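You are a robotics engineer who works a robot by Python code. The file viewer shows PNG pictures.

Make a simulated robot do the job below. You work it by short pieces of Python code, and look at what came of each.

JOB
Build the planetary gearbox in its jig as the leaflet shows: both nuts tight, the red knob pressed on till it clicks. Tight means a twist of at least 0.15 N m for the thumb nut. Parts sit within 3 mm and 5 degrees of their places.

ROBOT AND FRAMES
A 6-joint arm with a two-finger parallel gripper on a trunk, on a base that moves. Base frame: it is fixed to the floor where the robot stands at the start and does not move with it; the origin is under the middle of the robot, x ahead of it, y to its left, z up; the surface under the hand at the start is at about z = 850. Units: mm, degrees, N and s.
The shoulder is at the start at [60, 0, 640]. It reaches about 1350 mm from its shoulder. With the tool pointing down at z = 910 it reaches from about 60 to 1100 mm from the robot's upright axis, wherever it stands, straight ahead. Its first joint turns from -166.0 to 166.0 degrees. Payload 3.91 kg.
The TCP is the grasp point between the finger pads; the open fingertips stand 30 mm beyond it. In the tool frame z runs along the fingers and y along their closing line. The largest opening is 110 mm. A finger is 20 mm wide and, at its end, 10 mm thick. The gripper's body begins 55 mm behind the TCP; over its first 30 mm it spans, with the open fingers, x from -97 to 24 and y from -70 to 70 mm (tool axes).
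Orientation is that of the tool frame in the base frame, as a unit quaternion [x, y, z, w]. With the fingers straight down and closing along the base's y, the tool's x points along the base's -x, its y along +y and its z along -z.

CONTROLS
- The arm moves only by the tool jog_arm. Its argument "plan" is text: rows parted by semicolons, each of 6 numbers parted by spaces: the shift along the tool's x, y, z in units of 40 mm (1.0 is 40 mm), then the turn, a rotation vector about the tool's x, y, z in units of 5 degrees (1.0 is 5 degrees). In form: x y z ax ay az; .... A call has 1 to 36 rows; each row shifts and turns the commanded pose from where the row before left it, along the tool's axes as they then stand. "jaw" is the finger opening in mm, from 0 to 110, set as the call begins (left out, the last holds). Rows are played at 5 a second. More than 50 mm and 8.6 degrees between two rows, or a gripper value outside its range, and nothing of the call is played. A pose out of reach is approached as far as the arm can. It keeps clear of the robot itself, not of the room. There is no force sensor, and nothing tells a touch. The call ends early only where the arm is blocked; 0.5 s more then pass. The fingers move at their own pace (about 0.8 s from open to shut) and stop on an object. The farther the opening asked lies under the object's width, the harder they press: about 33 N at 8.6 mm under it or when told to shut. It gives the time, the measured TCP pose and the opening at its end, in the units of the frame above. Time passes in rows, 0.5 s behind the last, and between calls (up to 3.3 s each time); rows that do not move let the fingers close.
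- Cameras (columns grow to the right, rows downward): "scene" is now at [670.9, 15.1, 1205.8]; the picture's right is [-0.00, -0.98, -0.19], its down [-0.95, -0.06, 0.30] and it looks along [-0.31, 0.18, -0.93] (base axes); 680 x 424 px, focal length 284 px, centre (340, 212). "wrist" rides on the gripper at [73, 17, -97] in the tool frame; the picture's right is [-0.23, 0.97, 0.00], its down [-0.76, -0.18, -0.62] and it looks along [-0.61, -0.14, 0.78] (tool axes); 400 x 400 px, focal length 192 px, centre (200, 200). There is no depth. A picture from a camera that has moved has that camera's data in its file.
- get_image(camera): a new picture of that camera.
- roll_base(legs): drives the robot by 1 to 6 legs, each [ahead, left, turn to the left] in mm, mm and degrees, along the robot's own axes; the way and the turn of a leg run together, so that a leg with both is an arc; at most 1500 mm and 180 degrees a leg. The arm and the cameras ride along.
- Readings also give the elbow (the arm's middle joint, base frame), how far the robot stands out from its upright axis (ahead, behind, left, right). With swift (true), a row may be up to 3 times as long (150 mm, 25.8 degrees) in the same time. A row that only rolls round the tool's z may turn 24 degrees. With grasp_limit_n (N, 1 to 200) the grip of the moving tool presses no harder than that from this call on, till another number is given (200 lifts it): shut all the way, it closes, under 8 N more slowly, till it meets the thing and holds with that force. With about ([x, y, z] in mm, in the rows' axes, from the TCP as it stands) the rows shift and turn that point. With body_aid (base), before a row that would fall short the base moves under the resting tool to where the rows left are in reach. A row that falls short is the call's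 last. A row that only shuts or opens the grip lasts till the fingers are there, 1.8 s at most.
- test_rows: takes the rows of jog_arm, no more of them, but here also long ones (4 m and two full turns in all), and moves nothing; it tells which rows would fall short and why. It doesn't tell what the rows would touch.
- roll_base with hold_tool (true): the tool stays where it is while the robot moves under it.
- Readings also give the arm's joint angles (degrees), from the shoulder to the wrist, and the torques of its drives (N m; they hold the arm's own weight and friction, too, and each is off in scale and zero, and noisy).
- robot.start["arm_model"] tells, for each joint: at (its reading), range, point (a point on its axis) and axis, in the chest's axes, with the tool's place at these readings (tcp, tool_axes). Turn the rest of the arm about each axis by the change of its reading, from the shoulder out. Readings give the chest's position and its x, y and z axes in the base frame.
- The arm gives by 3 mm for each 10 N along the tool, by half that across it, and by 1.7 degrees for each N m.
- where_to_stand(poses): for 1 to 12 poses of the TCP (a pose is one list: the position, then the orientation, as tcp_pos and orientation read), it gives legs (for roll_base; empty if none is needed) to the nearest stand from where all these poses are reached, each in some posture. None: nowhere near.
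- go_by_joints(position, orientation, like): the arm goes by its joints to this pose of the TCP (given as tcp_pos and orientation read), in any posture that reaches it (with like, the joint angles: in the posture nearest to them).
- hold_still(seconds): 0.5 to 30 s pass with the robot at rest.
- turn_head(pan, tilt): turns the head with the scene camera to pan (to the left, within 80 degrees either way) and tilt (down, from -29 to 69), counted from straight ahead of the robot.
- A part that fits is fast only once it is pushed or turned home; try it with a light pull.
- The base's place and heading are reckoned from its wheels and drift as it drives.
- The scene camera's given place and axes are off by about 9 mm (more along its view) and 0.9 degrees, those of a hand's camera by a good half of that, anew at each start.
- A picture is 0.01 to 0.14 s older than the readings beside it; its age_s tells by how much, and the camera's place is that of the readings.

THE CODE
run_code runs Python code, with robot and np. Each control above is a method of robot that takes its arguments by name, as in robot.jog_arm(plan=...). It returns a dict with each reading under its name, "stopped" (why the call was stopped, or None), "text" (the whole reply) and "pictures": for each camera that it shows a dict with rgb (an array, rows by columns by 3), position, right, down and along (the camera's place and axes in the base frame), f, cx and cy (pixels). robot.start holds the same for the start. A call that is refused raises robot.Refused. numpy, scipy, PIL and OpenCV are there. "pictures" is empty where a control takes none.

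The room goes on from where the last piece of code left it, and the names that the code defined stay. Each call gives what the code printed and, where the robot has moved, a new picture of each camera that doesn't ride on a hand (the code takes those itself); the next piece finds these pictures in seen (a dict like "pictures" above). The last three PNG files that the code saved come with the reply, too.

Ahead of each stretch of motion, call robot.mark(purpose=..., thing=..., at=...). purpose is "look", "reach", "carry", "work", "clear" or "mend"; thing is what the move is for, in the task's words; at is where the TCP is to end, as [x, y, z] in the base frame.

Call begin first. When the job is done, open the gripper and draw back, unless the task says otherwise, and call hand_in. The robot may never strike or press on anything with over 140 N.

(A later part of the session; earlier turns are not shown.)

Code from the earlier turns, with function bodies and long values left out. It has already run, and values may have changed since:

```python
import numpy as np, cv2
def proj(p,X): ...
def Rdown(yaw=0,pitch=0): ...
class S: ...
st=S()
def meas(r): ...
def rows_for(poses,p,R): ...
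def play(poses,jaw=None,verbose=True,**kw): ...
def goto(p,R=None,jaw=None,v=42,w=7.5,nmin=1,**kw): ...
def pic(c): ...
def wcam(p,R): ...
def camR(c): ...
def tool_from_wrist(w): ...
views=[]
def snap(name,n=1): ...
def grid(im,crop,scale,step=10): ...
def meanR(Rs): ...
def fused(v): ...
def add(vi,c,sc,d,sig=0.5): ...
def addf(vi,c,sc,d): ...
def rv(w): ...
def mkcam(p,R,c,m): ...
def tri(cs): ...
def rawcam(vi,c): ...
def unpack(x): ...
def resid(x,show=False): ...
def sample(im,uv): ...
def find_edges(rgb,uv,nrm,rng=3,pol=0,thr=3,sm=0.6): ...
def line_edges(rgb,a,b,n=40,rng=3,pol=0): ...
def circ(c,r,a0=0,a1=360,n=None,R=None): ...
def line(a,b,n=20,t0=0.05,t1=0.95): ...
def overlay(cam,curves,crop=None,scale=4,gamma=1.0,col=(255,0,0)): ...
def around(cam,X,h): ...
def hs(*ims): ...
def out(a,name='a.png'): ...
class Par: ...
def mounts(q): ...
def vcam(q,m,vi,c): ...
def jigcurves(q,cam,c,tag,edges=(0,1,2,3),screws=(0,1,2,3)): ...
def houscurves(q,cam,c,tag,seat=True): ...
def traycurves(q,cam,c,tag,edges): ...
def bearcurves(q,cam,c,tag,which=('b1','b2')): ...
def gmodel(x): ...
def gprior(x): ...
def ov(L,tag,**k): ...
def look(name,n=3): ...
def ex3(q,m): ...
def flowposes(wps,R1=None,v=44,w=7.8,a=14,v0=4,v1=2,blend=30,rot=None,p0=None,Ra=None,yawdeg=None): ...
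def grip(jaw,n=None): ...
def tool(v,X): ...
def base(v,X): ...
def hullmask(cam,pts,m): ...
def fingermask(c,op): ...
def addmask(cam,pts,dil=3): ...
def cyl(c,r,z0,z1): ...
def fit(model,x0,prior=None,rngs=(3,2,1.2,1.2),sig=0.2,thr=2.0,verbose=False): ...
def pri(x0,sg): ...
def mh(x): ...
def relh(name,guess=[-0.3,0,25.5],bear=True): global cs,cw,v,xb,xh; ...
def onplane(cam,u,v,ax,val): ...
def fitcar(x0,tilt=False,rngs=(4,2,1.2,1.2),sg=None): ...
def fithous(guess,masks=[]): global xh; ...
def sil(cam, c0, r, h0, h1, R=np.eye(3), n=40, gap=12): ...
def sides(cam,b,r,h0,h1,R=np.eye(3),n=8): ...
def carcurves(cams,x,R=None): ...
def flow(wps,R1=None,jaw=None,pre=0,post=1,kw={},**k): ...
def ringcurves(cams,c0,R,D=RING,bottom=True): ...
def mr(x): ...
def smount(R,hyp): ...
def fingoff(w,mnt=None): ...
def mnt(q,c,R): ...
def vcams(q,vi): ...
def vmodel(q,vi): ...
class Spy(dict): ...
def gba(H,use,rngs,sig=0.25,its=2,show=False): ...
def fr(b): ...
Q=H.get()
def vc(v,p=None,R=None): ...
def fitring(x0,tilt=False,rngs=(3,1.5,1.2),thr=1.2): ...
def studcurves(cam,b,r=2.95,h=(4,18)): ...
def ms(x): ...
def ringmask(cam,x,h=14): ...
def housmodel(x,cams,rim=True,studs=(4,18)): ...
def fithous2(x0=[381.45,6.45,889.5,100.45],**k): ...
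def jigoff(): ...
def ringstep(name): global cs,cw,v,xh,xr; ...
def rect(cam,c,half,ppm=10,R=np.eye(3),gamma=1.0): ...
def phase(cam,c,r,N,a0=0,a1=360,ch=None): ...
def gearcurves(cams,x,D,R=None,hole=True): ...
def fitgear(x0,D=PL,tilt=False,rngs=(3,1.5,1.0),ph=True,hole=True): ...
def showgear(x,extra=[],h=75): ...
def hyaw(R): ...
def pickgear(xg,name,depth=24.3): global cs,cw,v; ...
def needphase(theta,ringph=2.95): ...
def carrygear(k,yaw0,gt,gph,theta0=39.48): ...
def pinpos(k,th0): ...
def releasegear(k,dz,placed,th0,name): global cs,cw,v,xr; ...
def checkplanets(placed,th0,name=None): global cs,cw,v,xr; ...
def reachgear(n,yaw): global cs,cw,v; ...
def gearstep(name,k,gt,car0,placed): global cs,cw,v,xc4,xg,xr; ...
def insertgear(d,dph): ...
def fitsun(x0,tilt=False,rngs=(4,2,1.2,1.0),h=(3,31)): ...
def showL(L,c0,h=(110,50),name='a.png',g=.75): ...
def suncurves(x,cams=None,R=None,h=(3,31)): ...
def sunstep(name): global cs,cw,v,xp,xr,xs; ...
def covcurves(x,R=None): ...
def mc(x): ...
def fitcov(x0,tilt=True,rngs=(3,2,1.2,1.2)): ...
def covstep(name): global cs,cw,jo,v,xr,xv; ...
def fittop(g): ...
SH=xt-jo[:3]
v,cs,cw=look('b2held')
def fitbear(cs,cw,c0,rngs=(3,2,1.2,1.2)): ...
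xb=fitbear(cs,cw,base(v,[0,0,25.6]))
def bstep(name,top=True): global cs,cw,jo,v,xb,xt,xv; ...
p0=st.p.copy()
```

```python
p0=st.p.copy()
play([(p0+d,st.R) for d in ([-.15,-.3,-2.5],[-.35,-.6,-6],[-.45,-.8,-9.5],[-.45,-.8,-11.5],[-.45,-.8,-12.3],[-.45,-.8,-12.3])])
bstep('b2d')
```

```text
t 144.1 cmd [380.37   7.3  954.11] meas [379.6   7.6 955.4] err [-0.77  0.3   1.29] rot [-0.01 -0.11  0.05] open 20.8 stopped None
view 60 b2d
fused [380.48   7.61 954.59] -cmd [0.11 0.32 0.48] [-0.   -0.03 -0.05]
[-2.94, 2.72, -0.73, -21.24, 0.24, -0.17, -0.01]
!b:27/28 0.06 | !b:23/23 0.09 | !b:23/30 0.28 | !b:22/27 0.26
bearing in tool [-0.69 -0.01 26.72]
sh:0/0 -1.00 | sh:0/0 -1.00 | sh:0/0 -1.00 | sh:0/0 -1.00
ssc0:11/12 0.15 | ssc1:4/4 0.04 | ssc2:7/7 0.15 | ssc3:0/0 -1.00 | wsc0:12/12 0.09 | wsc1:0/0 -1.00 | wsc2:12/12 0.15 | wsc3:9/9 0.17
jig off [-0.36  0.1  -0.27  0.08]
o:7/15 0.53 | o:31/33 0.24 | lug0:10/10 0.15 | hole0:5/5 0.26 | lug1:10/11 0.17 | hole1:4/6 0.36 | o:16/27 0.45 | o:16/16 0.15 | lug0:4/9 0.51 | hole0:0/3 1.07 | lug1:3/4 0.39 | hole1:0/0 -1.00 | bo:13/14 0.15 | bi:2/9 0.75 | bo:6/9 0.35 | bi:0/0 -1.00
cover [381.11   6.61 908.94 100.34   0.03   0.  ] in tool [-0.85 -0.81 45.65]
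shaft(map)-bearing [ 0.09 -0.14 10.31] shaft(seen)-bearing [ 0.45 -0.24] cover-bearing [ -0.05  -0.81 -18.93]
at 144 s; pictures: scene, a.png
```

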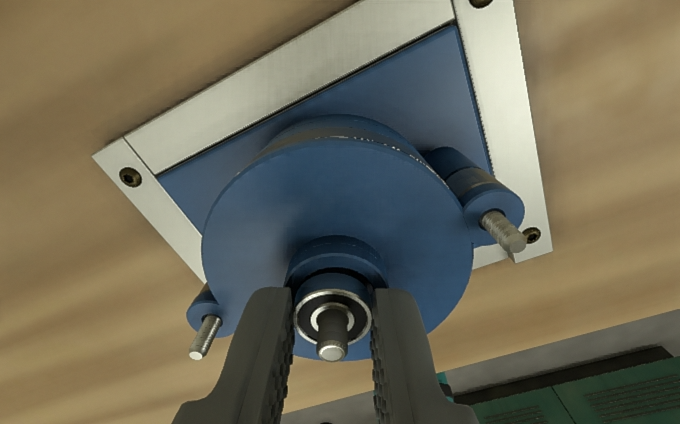

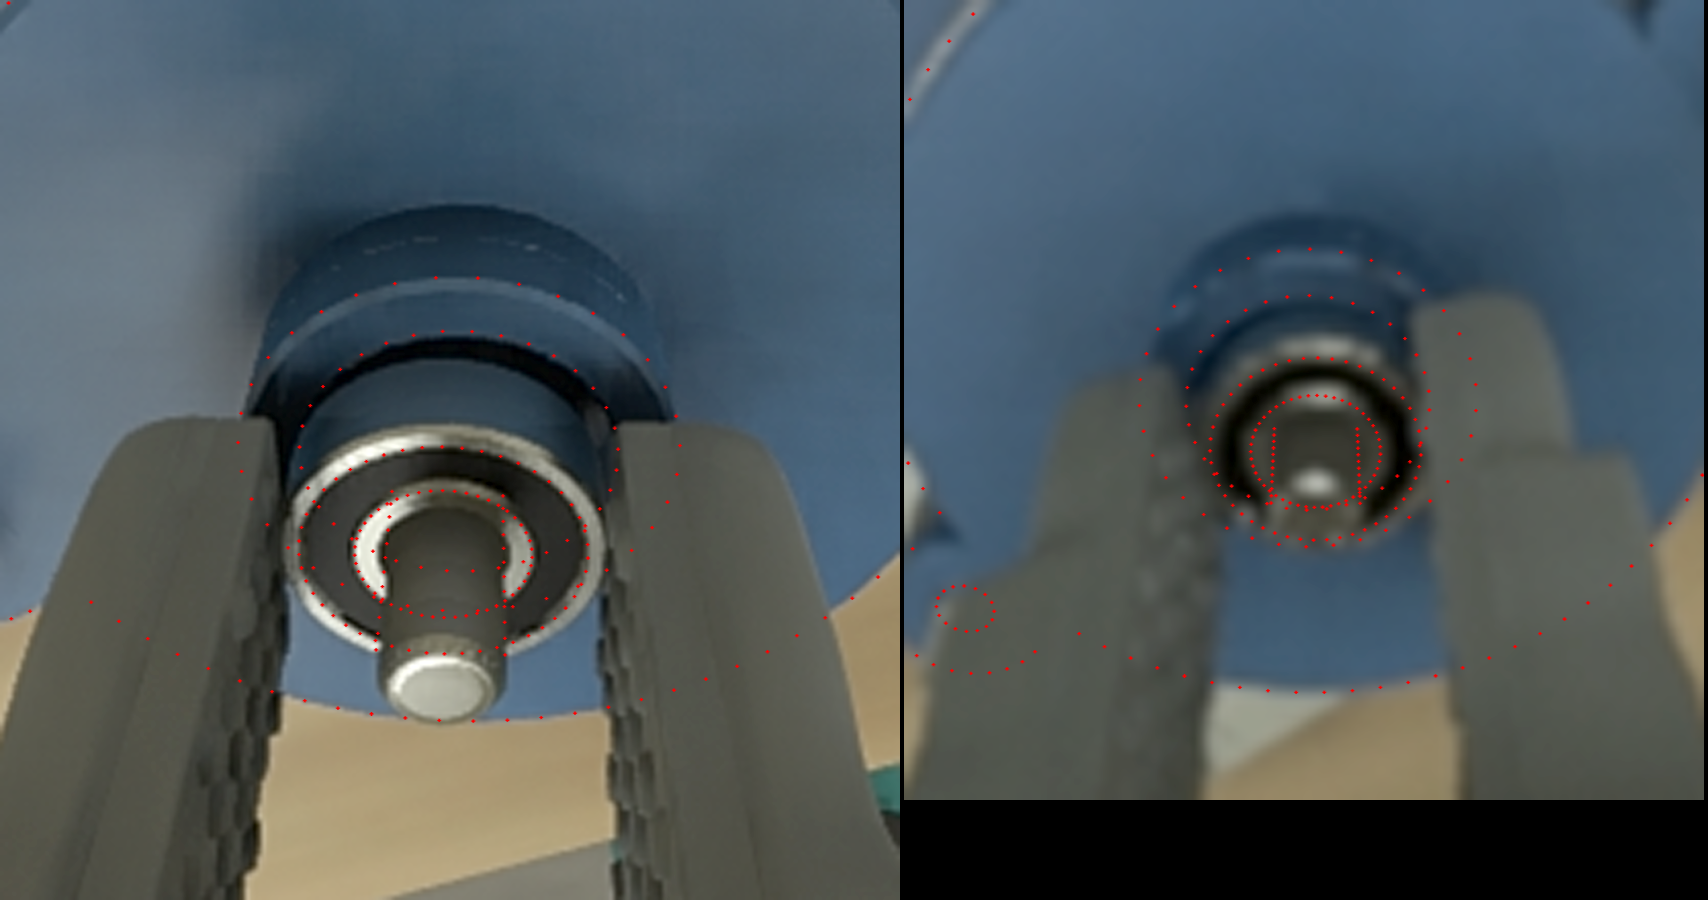

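```python
p0=st.p.copy()
play([(p0+d,st.R) for d in ([0,-.8,0],[0,-.8,-.6],[0,-.8,-1.8],[0,-.8,-3.2],[0,-.8,-4.5],[0,-.8,-4.5])])
bstep('b2e')
```

```text
t 145.5 cmd [380.37   6.5  949.61] meas [379.1   7.3 950.5] err [-1.27  0.8   0.89] rot [-0.01 -0.11  0.05] open 20.8 stopped None
view 61 b2e
fused [380.19   6.72 950.12] -cmd [-0.18  0.22  0.51] [-0.    0.01 -0.04]
[-1.8, 1.71, -0.35, -21.04, 0.18, -0.25, -0.27]
!b:27/27 0.06 | !b:23/24 0.07 | !b:20/28 0.37 | !b:24/30 0.29
bearing in tool [-0.71 -0.   26.7 ]
sh:0/0 -1.00 | sh:1/1 0.00 | sh:0/0 -1.00 | sh:0/0 -1.00
ssc0:11/12 0.26 | ssc1:2/2 0.23 | ssc2:6/6 0.18 | ssc3:0/0 -1.00 | wsc0:12/12 0.14 | wsc1:0/0 -1.00 | wsc2:12/12 0.17 | wsc3:8/8 0.08
jig off [-0.93  0.02 -0.42  0.1 ]
o:12/14 0.37 | o:31/32 0.22 | lug0:5/9 0.43 | hole0:3/7 0.69 | lug1:11/11 0.11 | hole1:4/6 0.23 | o:19/26 0.21 | o:13/15 0.31 | lug0:5/7 0.42 | hole0:1/4 0.74 | lug1:1/3 0.59 | hole1:0/0 -1.00 | bo:10/10 0.21 | bi:0/0 -1.00 | bo:8/8 0.12 | bi:0/0 -1.00
cover [380.63   6.43 908.79 100.3    0.02   0.  ] in tool [-0.51 -0.16 41.33]
shaft(map)-bearing [-0.2   0.68 14.61] shaft(seen)-bearing [0.76 0.74] cover-bearing [ -0.23  -0.1  -14.63]
at 146 s; pictures: scene, a.png
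```

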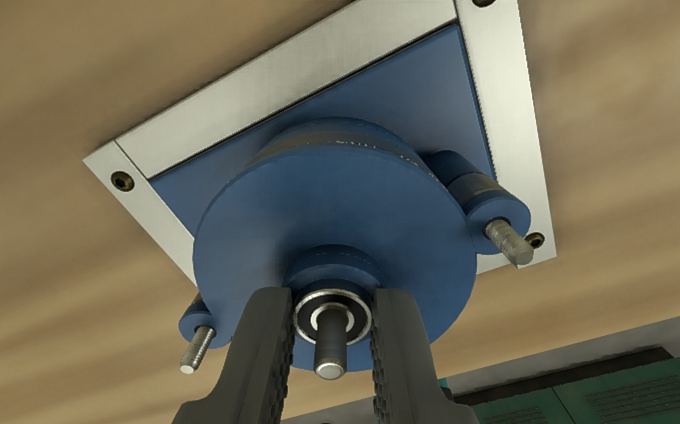

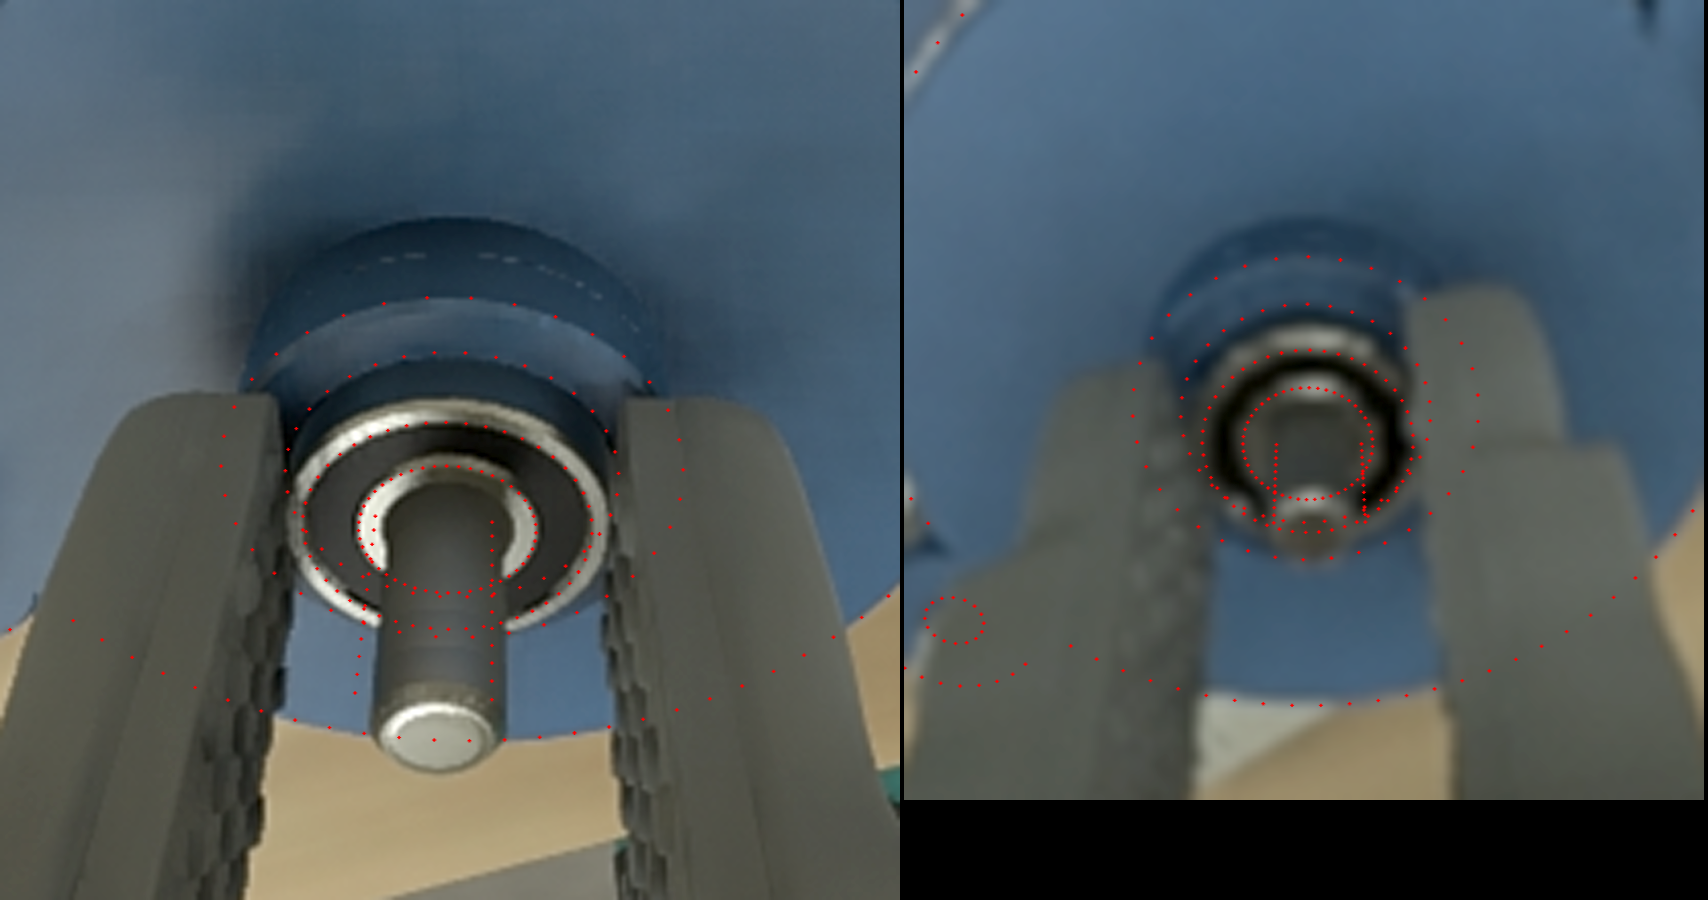

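```python
robot.mark(purpose='clear',thing='second bearing',at=[380,6.5,953])
p0=st.p.copy()
play([(p0,st.R)]*2+[(p0+[0,0,1.5],st.R),(p0+[0,0,3],st.R)],jaw=34)
v,cs,cw=look('b2f')
jo=jigoff()
xb=fitbear(cs,cw,np.r_[np.array([381.6,6.55,921.5])+jo[:3]]); print('bearing',xb, 'map',xb[:3]-jo[:3])
for c in(cs,cw):
    addmask(c,cyl(xb,11.3,xb[2],xb[2]-3))
    for b,r_,z in(([372.37,55.46],3.3,924),([390.45,-42.63],3.3,924),(SH,4.3,939)): addmask(c,cyl(b,r_,912,z))
xv=fitcov(np.r_[np.array([381.7,6.55,909.2])+jo[:3],100.4],tilt=False)
print('cover-bearing',xv[:3]-xb[:3])
showL(fitcov.L+[(c,circ(xb[:3],r)) for c in(cs,cw) for r in xb[3:5]],xb[:3],h=(70,35))
```

```text
t 146.9 cmd [380.37   6.5  952.61] meas [381.7   7.1 953.7] err [1.33 0.6  1.09] rot [ 0.11 -0.01  0.05] open 33.8 stopped None
view 62 b2f
fused [381.45   7.41 953.38] -cmd [1.09 0.91 0.78] [ 0.04  0.01 -0.06]
ssc0:12/12 0.22 | ssc1:4/4 0.15 | ssc2:10/12 0.26 | ssc3:0/0 -1.00 | wsc0:12/12 0.23 | wsc1:1/1 0.49 | wsc2:12/12 0.19 | wsc3:9/9 0.15
jig off [0.37 0.65 1.21 0.08]
!b:25/25 0.06 | !b:23/23 0.07 | !b:26/30 0.37 | !b:27/31 0.32
bearing [381.74   7.23 923.1    9.56   5.87   8.9    6.48] map [381.36   6.58 921.89]
o:16/17 0.24 | o:33/34 0.20 | lug0:6/8 0.32 | hole0:1/1 0.00 | lug1:11/11 0.07 | hole1:5/7 0.30 | o:13/19 0.36 | o:17/17 0.29 | lug0:7/12 0.42 | hole0:0/0 -1.00 | lug1:0/0 -1.00 | hole1:0/0 -1.00 | bo:31/32 0.14 | bi:2/3 0.50 | bo:19/22 0.24 | bi:0/0 -1.00
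cover [381.89   7.04 910.38 100.41   0.02   0.02] in tool [-0.52 -0.27 43.  ]
cover-bearing [  0.15  -0.19 -12.72]
at 147 s; pictures: scene, a.png
```

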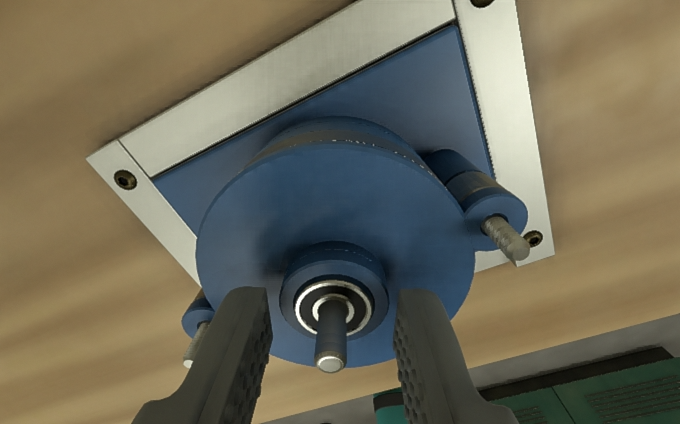

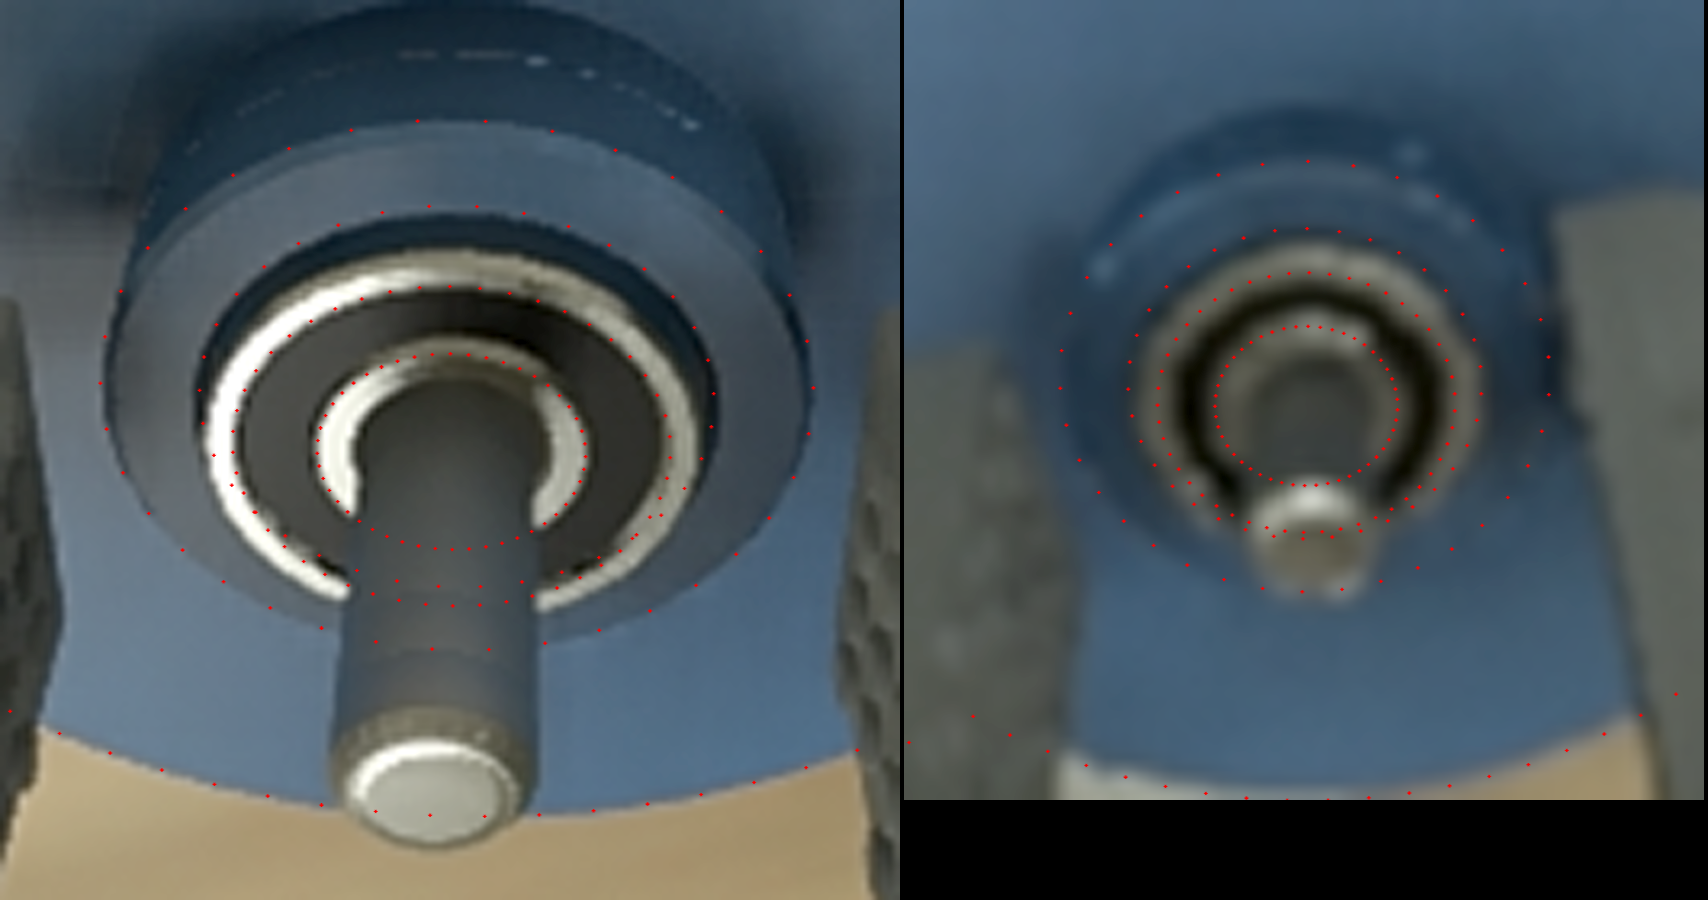

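```python
SL=np.array([372.37,55.46,923.5]); SR=np.array([390.45,-42.63,923.5])
a=overlay(cs,[],around(cs,SR+jo[:3]-[0,0,7],45),scale=10,gamma=.8); b=overlay(cs,[],around(cs,SL+jo[:3]-[0,0,7],45),scale=10,gamma=.8)
out(hs(a,b),'a.png')
print(len(views)); 
for i,w in enumerate(views):
    c1,c2=vc(w) if 'p' in w else (None,None)
    if c1 is None: continue
    s=[]
    for nm in ('n1','n2'):
        X=np.array(Q[nm][:3],float)
        for c in(c1,c2):
            d=X-c['position']; z=d@c['along']
            if z>0:
                u=proj(c,X); H,W=c['rgb'].shape[:2]
                if 10<u[0]<W-10 and 10<u[1]<H-10 and z<200: s.append('%s %s z%.0f'%(nm,'s' if c is c1 else 'w',z))
    if s: print(i,w.get('name'),s)
print(Q['n1'],Q['n2'])
```

```text
63
2 tray ['n1 s z139', 'n2 s z158']
3 b1 ['n1 s z68', 'n1 w z173', 'n2 s z88', 'n2 w z154']
4 b1pre ['n1 s z50', 'n1 w z159', 'n2 s z69', 'n2 w z140']
5 b1held ['n1 s z50', 'n1 w z159', 'n2 s z69', 'n2 w z140']
10 car ['n1 s z88']
11 carheld ['n1 s z70', 'n1 w z195', 'n2 w z188']
13 search ['n1 s z169', 'n2 s z181']
14 car2 ['n1 s z72', 'n2 w z199']
15 carheld2 ['n1 w z190', 'n2 w z183']
16 carlift ['n1 s z65', 'n1 w z200', 'n2 w z193']
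27 g1 ['n1 s z107', 'n1 w z130', 'n2 s z116', 'n2 w z127']
28 g1held ['n1 s z88', 'n1 w z113', 'n2 w z110']
32 g2 ['n1 w z139', 'n2 s z99', 'n2 w z138']
33 g2held ['n1 w z124', 'n2 s z81', 'n2 w z122']
37 g3 ['n1 w z182', 'n2 s z74', 'n2 w z180']
38 g3held ['n1 w z164', 'n2 s z53', 'n2 w z162']
42 sun ['n1 s z130', 'n1 w z144', 'n2 s z139', 'n2 w z141']
43 sunheld ['n1 s z105', 'n1 w z124', 'n2 s z114', 'n2 w z120']
55 b2 ['n2 s z55', 'n2 w z192']
56 b2held ['n1 w z189', 'n2 s z39', 'n2 w z180']
[483.92 399.98 874.32] [441.62 355.88 874.02]
at 147 s; pictures: a.png
```

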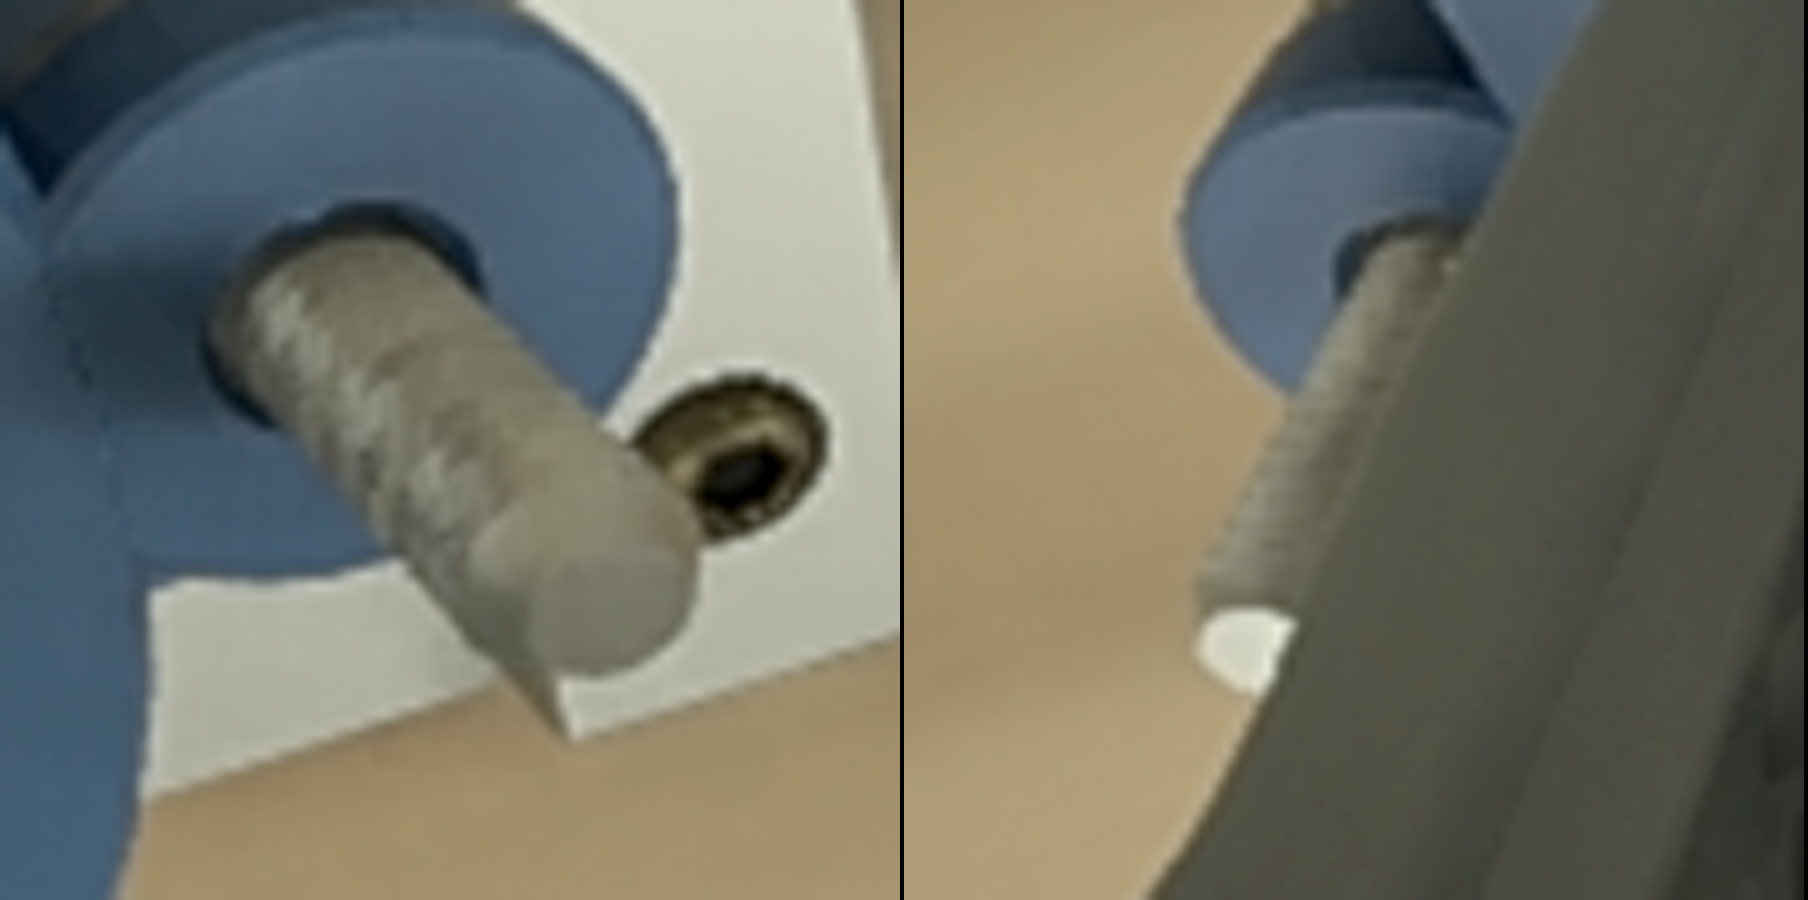

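```python
ims=[]
for i,nm in((55,'n2'),(56,'n2'),(38,'n2'),(4,'n1'),(28,'n1'),(43,'n2')):
    c1,c2=vc(views[i]); X=np.array(Q[nm][:3])
    z=(X-c1['position'])@c1['along']; h=int(284*24/z)
    a=overlay(c1,[],around(c1,X-[0,0,7],h),scale=300/h,gamma=.55); ims.append(cv2.resize(a,(600,600)) if a.shape[0]>=598 and a.shape[1]>=598 else np.pad(a,((0,max(0,600-a.shape[0])),(0,max(0,600-a.shape[1])),(0,0)))[:600,:600])
out(np.vstack([hs(*ims[:3]),hs(*ims[3:])]),'a.png')
c1,c2=vc(views[55]); out(hs(overlay(c1,[],scale=2,gamma=.8),overlay(c2,[],scale=2,gamma=.8)),'b.png')
print(hyaw(views[55]['R']),views[55]['p'])
```

```text
-14.555715216614782 [387.47 412.63 910.98]
at 147 s; pictures: a.png
```

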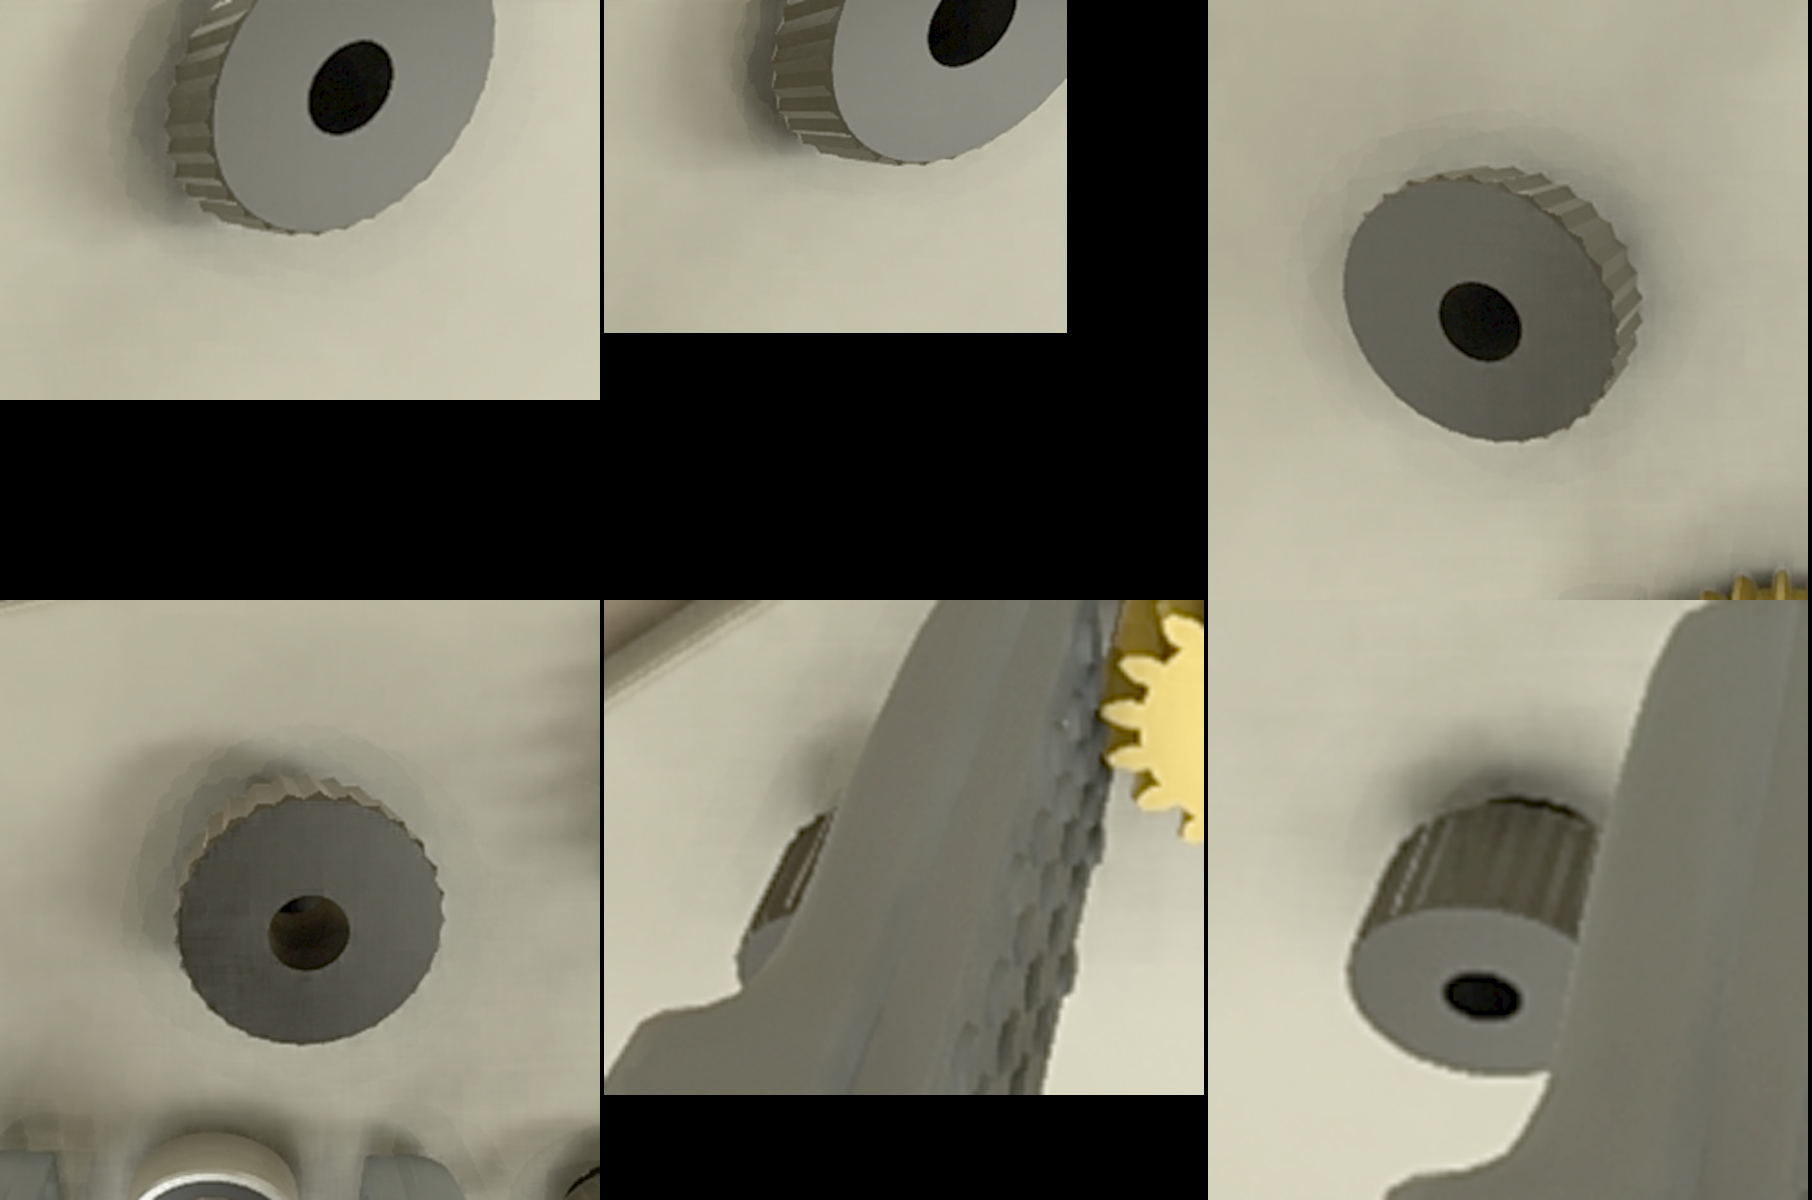

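```python
for i,w in enumerate(views):
    if 'p' in w: print(i,w.get('name'),np.round(w['p']),round(hyaw(w['R'])),end=' ; ')
c1,c2=vc(views[55]); d1,d2=vc(views[2])
out(np.vstack([hs(overlay(c1,[],scale=1.5,gamma=.8),overlay(c2,[],scale=1.59,gamma=.8)),hs(overlay(d1,[],scale=1.5,gamma=.8),overlay(d2,[],scale=1.59,gamma=.8))]),'a.png')
```

```text
0 leaf [ 484. -255. 1065.] 0 ; 1 jig [ 384.  -20. 1022.] 0 ; 2 tray [ 416.  391. 1006.] 0 ; 3 b1 [444. 409. 913.] 0 ; 4 b1pre [441. 409. 893.] 0 ; 5 b1held [441. 408. 893.] 0 ; 6 b1over [381.   7. 919.] 0 ; 7 b1in [381.   6. 911.] 0 ; 8 b1push [381.   6. 910.] 0 ; 9 b1rel [382.   7. 919.] 0 ; 10 car [460. 484. 940.] -20 ; 11 carheld [459. 484. 921.] -19 ; 12 carover [389.   3. 955.] -20 ; 13 search [ 440.  429. 1031.] -20 ; 14 car2 [450. 487. 927.] -20 ; 15 carheld2 [451. 487. 908.] -20 ; 16 carlift [450. 487. 919.] -20 ; 17 carover2 [381.   7. 941.] -20 ; 18 carin [381.   7. 921.] -20 ; 19 carrel [382.   6. 934.] -19 ; 20 ring [665. 246. 946.] -86 ; 21 ringpre [691. 252. 885.] -86 ; 22 ringheld [692. 255. 884.] -86 ; 23 ringover [383.   5. 962.] -33 ; 24 ring2 [382.   7. 957.] -33 ; 25 ring3 [383.   6. 949.] -33 ; 26 ring4 [382.   6. 924.] -33 ; 27 g1 [495. 356. 920.] -25 ; 28 g1held [496. 356. 899.] -25 ; 29 g1over [386. -17. 945.] -48 ; 30 g1in [386. -16. 936.] -48 ; 31 g1rel [386. -15. 970.] -48 ; 32 g2 [419. 292. 920.] -28 ; 33 g2held [420. 294. 899.] -28 ; 34 g2over [360.  14. 946.] -30 ; 35 g2in [361.  15. 934.] -30 ; 36 g2rel [360.  14. 970.] -30 ; 37 g3 [389. 357. 921.] -26 ; 38 g3held [389. 356. 898.] -26 ; 39 g3over [399.  22. 945.] -29 ; 40 g3in [399.  21. 934.] -29 ; 41 g3rel [400.  22. 969.] -29 ; 42 sun [467. 302. 946.] -25 ; 43 sunheld [467. 303. 919.] -25 ; 44 sunover [381.   6. 963.] -20 ; 45 sunin [381.   7.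 955.] -20 ; 46 sundown [381.   7. 945.] -20 ; 47 sunrel [381.   7. 982.] -20 ; 48 cover [ 449. -180.  916.] -45 ; 49 covheld [ 450. -180.  888.] -45 ; 50 covover [383.   7. 979.] 13 ; 51 cov2 [383.   7. 963.] 13 ; 52 cov3 [382.   6. 954.] 13 ; 53 cov4 [382.   7. 942.] 13 ; 54 covrel [382.   7. 981.] 13 ; 55 b2 [387. 413. 911.] -15 ; 56 b2held [386. 413. 894.] -15 ; 57 b2over [382.   6. 976.] -15 ; 58 b2b [381.   7. 973.] -15 ; 59 b2c [381.   8. 967.] -15 ; 60 b2d [380.   8. 955.] -15 ; 61 b2e [380.   7. 950.] -15 ; 62 b2f [381.   7. 953.] -15 ; def flowposes(wps,R1=None,v=44,w=7.8,a=14,v0=4,v1=2,blend=30,rot=None,p0=None,Ra=None,yawdeg=None):
    p0=st.p if p0 is None else p0; Ra=st.R if Ra is None else Ra
    W=[np.array(p0,float)]+[np.array(x,float) for x in wps]; pts=[W[0]]
    for i in range(1,len(W)-1):
        l0=np.linalg.norm(W[i]-W[i-1]); l1=np.linalg.norm(W[i+1]-W[i]); b=blend[i-1] if np.ndim(blend) else blend
        A=W[i]+(W[i-1]-W[i])/l0*min(b,l0*(0.9 if i==1 else 0.5)); B=W[i]+(W[i+1]-W[i])/l1*min(b,l1*(0.9 if i==len(W)-2 else 0.5))
        pts+=[(1-t)**2*A+2*t*(1-t)*W[i]+t*t*B for t in np.linspace(0,1,12)]
    pts.append(W[-1]); pts=np.array(pts); s=np.r_[0,np.cumsum(np.linalg.norm(np.diff(pts,axis=0),axis=1)+1e-9)]; L=s[-1]
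    ss=np.linspace(0,L,600); PP=np.stack([np.interp(ss,s,pts[:,k]) for k in range(3)],1)
    R1=Ra if R1 is None else R1
    rvv=Rot.from_matrix(Ra.T@R1).as_rotvec(degrees=True) if yawdeg is None else np.array([0,0,-yawdeg])
    A=np.linalg.norm(rvv); r0,r1=rot if rot else (0,0)
    f=np.clip((ss-r0)/max(L-r1-r0,1e-6),0,1); f=0.5*f+0.5*(3*f*f-2*f**3)
    vv=np.minimum(v,np.minimum(np.sqrt(v0**2+2*a*ss),np.sqrt(v1**2+2*a*(L-ss))))
    dt=np.maximum(np.diff(ss)/(0.5*(vv[1:]+vv[:-1])),np.diff(f)*A/w); T=np.r_[0,np.cumsum(dt)]; n=int(np.ceil(T[-1])); o=[]
    for t in np.arange(1,n+1)*T[-1]/n:
        o.append((np.array([np.interp(t,T,PP[:,k]) for k in range(3)]),Ra@rv(rvv*np.interp(t,T,f))))
    return o

at 147 s; pictures: a.png
```

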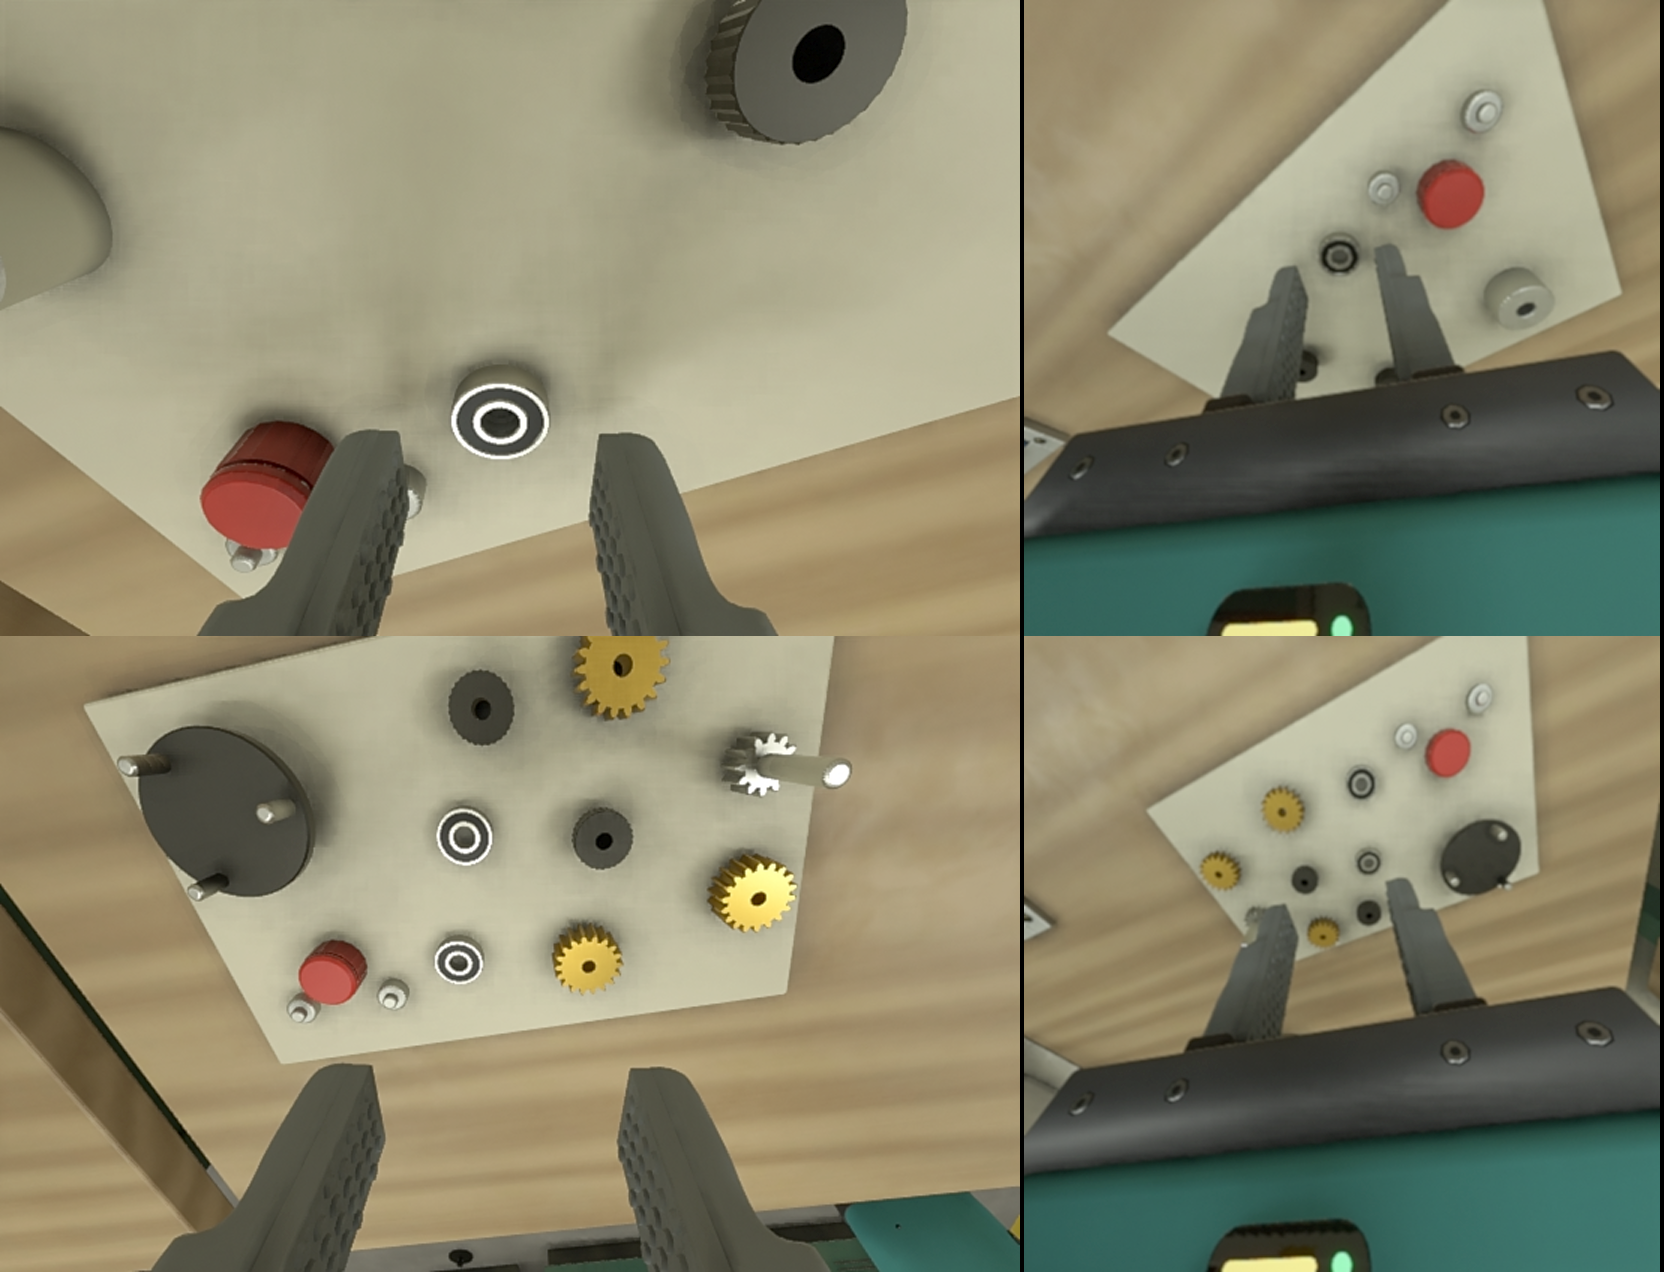

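```python
N2=np.array(Q['n2'][:3]); R1=Rdown(80)
wps=[[380.4,6.5,992],[N2[0],N2[1],975],[N2[0],N2[1],918]]
ps=flowposes(wps,R1,blend=[14,45],rot=(25,25))
print(len(ps)); 
rows,_,_=rows_for(ps,st.p,st.R); print(robot.test_rows(plan='; '.join(rows))['text'][:300])
print(np.round([p for p,_ in ps[:6]],1))
robot.mark(purpose='reach',thing='first thumb nut',at=[441.6,355.9,896])
flow(wps,R1,jaw=38,blend=[14,45],rot=(25,25),post=2)
v,cs,cw=look('n2')
def fitnut(c0,rngs=(4,2,1.2,1.2),sg=5,verbose=True):
    x0=np.r_[c0[:3],3.2,2.7]
    mk=lambda x:[(cs,circ(x[:3],x[3],n=32),0,'!hs'),(cw,circ(x[:3],x[4],n=20),0,'!hw')]
    x=fit(mk,x0,pri(x0,[sg,sg,sg,.15,.3]),verbose=verbose,rngs=rngs,thr=1.2); fitnut.L=mk(x); return x
xn=fitnut(N2); print(xn,tool(v,xn[:3]))
showL(fitnut.L+[(c,circ(xn[:3],11)) for c in(cs,cw)],xn[:3],h=(60,35))
```

```text
17
every row is in reach
[[380.4   6.5 962.8]
 [380.7   8.  985.5]
 [386.3  40.4 990.4]
 [392.1  73.  988.8]
 [397.  101.  987.4]
 [401.5 126.7 986.2]]
t 151.5 cmd [441.62 355.88 918.  ] meas [440.3 356.  918. ] err [-1.32  0.12 -0.  ] rot [ 0.    0.   -0.14] open 38.0 stopped None
view 63 n2
fused [441.25 356.44 919.04] -cmd [-0.37  0.56  1.04] [-0.08  0.11 -0.05]
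!hs:32/32 0.04 | !hw:20/20 0.03
[441.46 355.23 874.74   3.13   2.85] [ 1.08 -0.49 44.29]
at 151 s; pictures: scene, a.png
```

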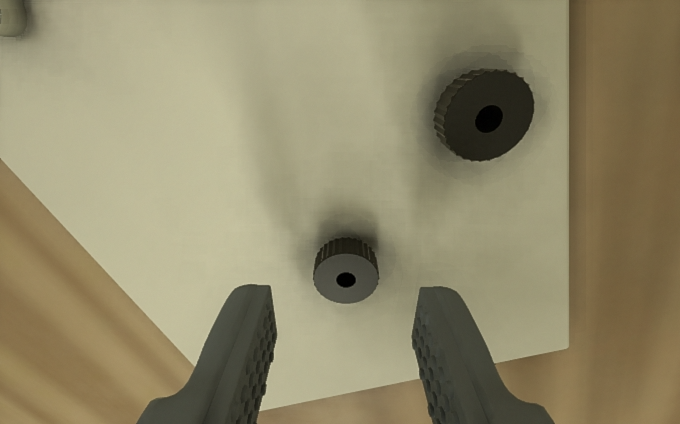

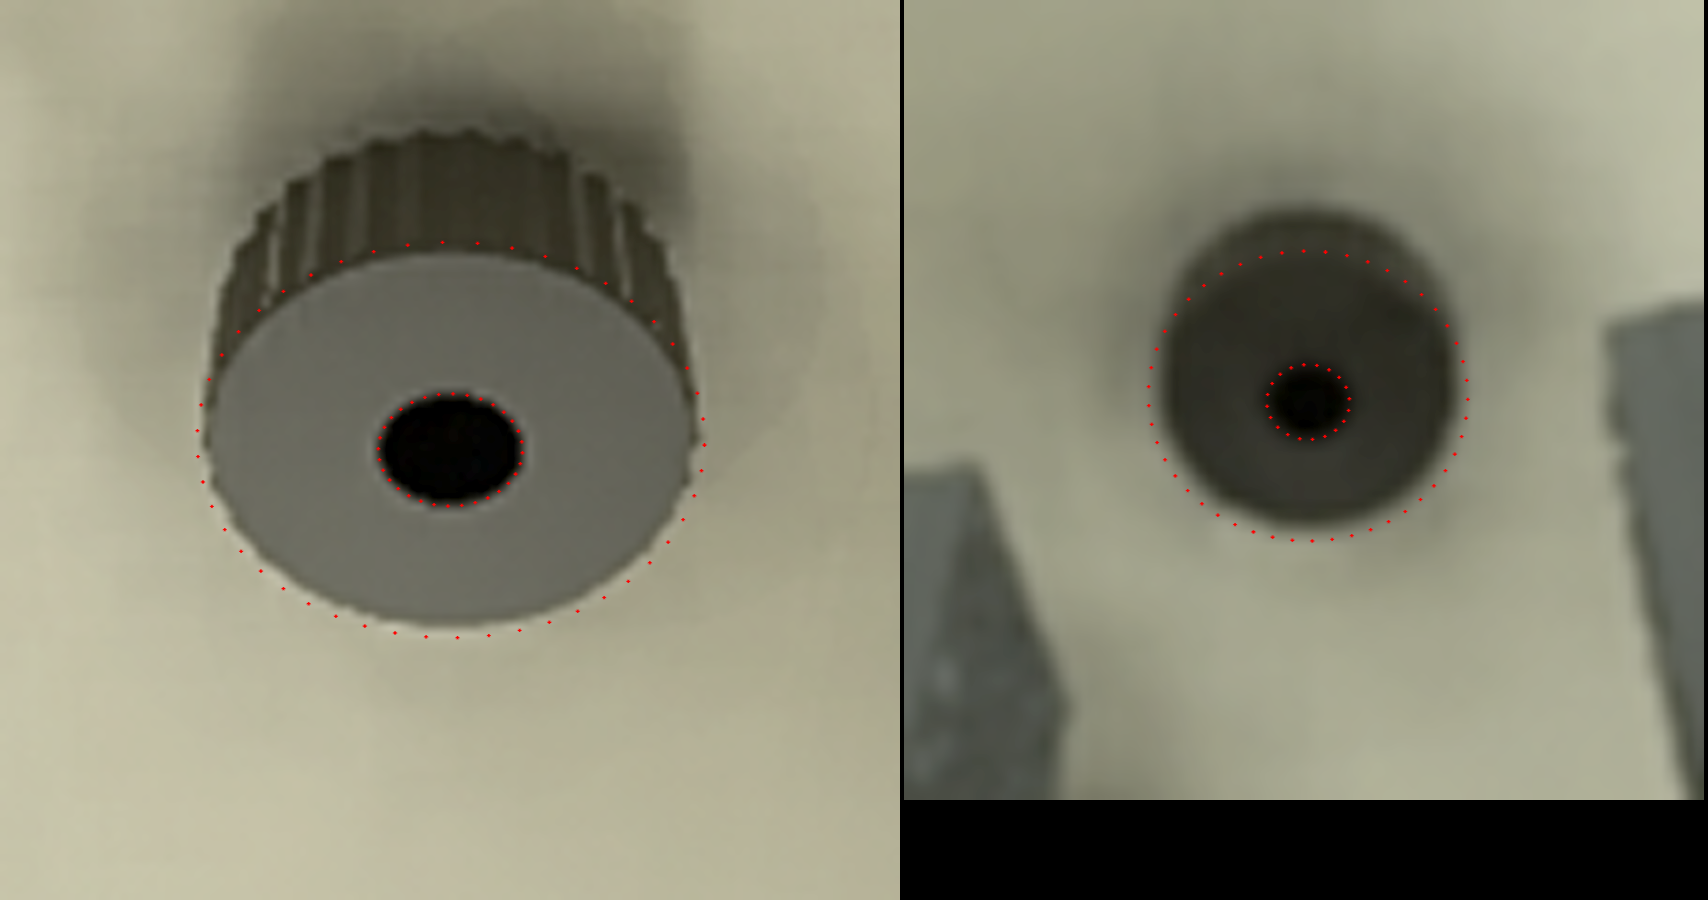

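```python
d=v['R']@(tool(v,xn[:3])-[0,0,20.7]); p1=st.p+d; print(d)
flow([st.p+[d[0],d[1],-8],p1],blend=6,a=6,v0=4,v1=1.5,jaw=32,post=2)
v,cs,cw=look('n2pre'); xn=fitnut(base(v,[0,0,20.7])); print(xn,tool(v,xn[:3]))
showL(fitnut.L+[(c,circ(xn[:3],10.5)) for c in(cs,cw)]+[(cs,circ(xn[:3]-[0,0,h],11,-180+80-60,-180+80+60,12)) for h in ()],xn[:3],h=(60,35))
```

```text
[  0.25  -1.18 -23.59]
t 152.7 cmd [441.87 354.7  894.41] meas [441.1 355.5 894. ] err [-0.77  0.8  -0.41] rot [-0.18 -0.15 -0.07] open 31.7 stopped None
view 64 n2pre
fused [441.53 354.79 894.86] -cmd [-0.34  0.09  0.45] [-0.24 -0.18 -0.05]
!hs:32/32 0.06 | !hw:20/20 0.06
[441.38 356.05 873.83   3.16   2.96] [-1.29  0.44 21.03]
at 153 s; pictures: scene, a.png
```

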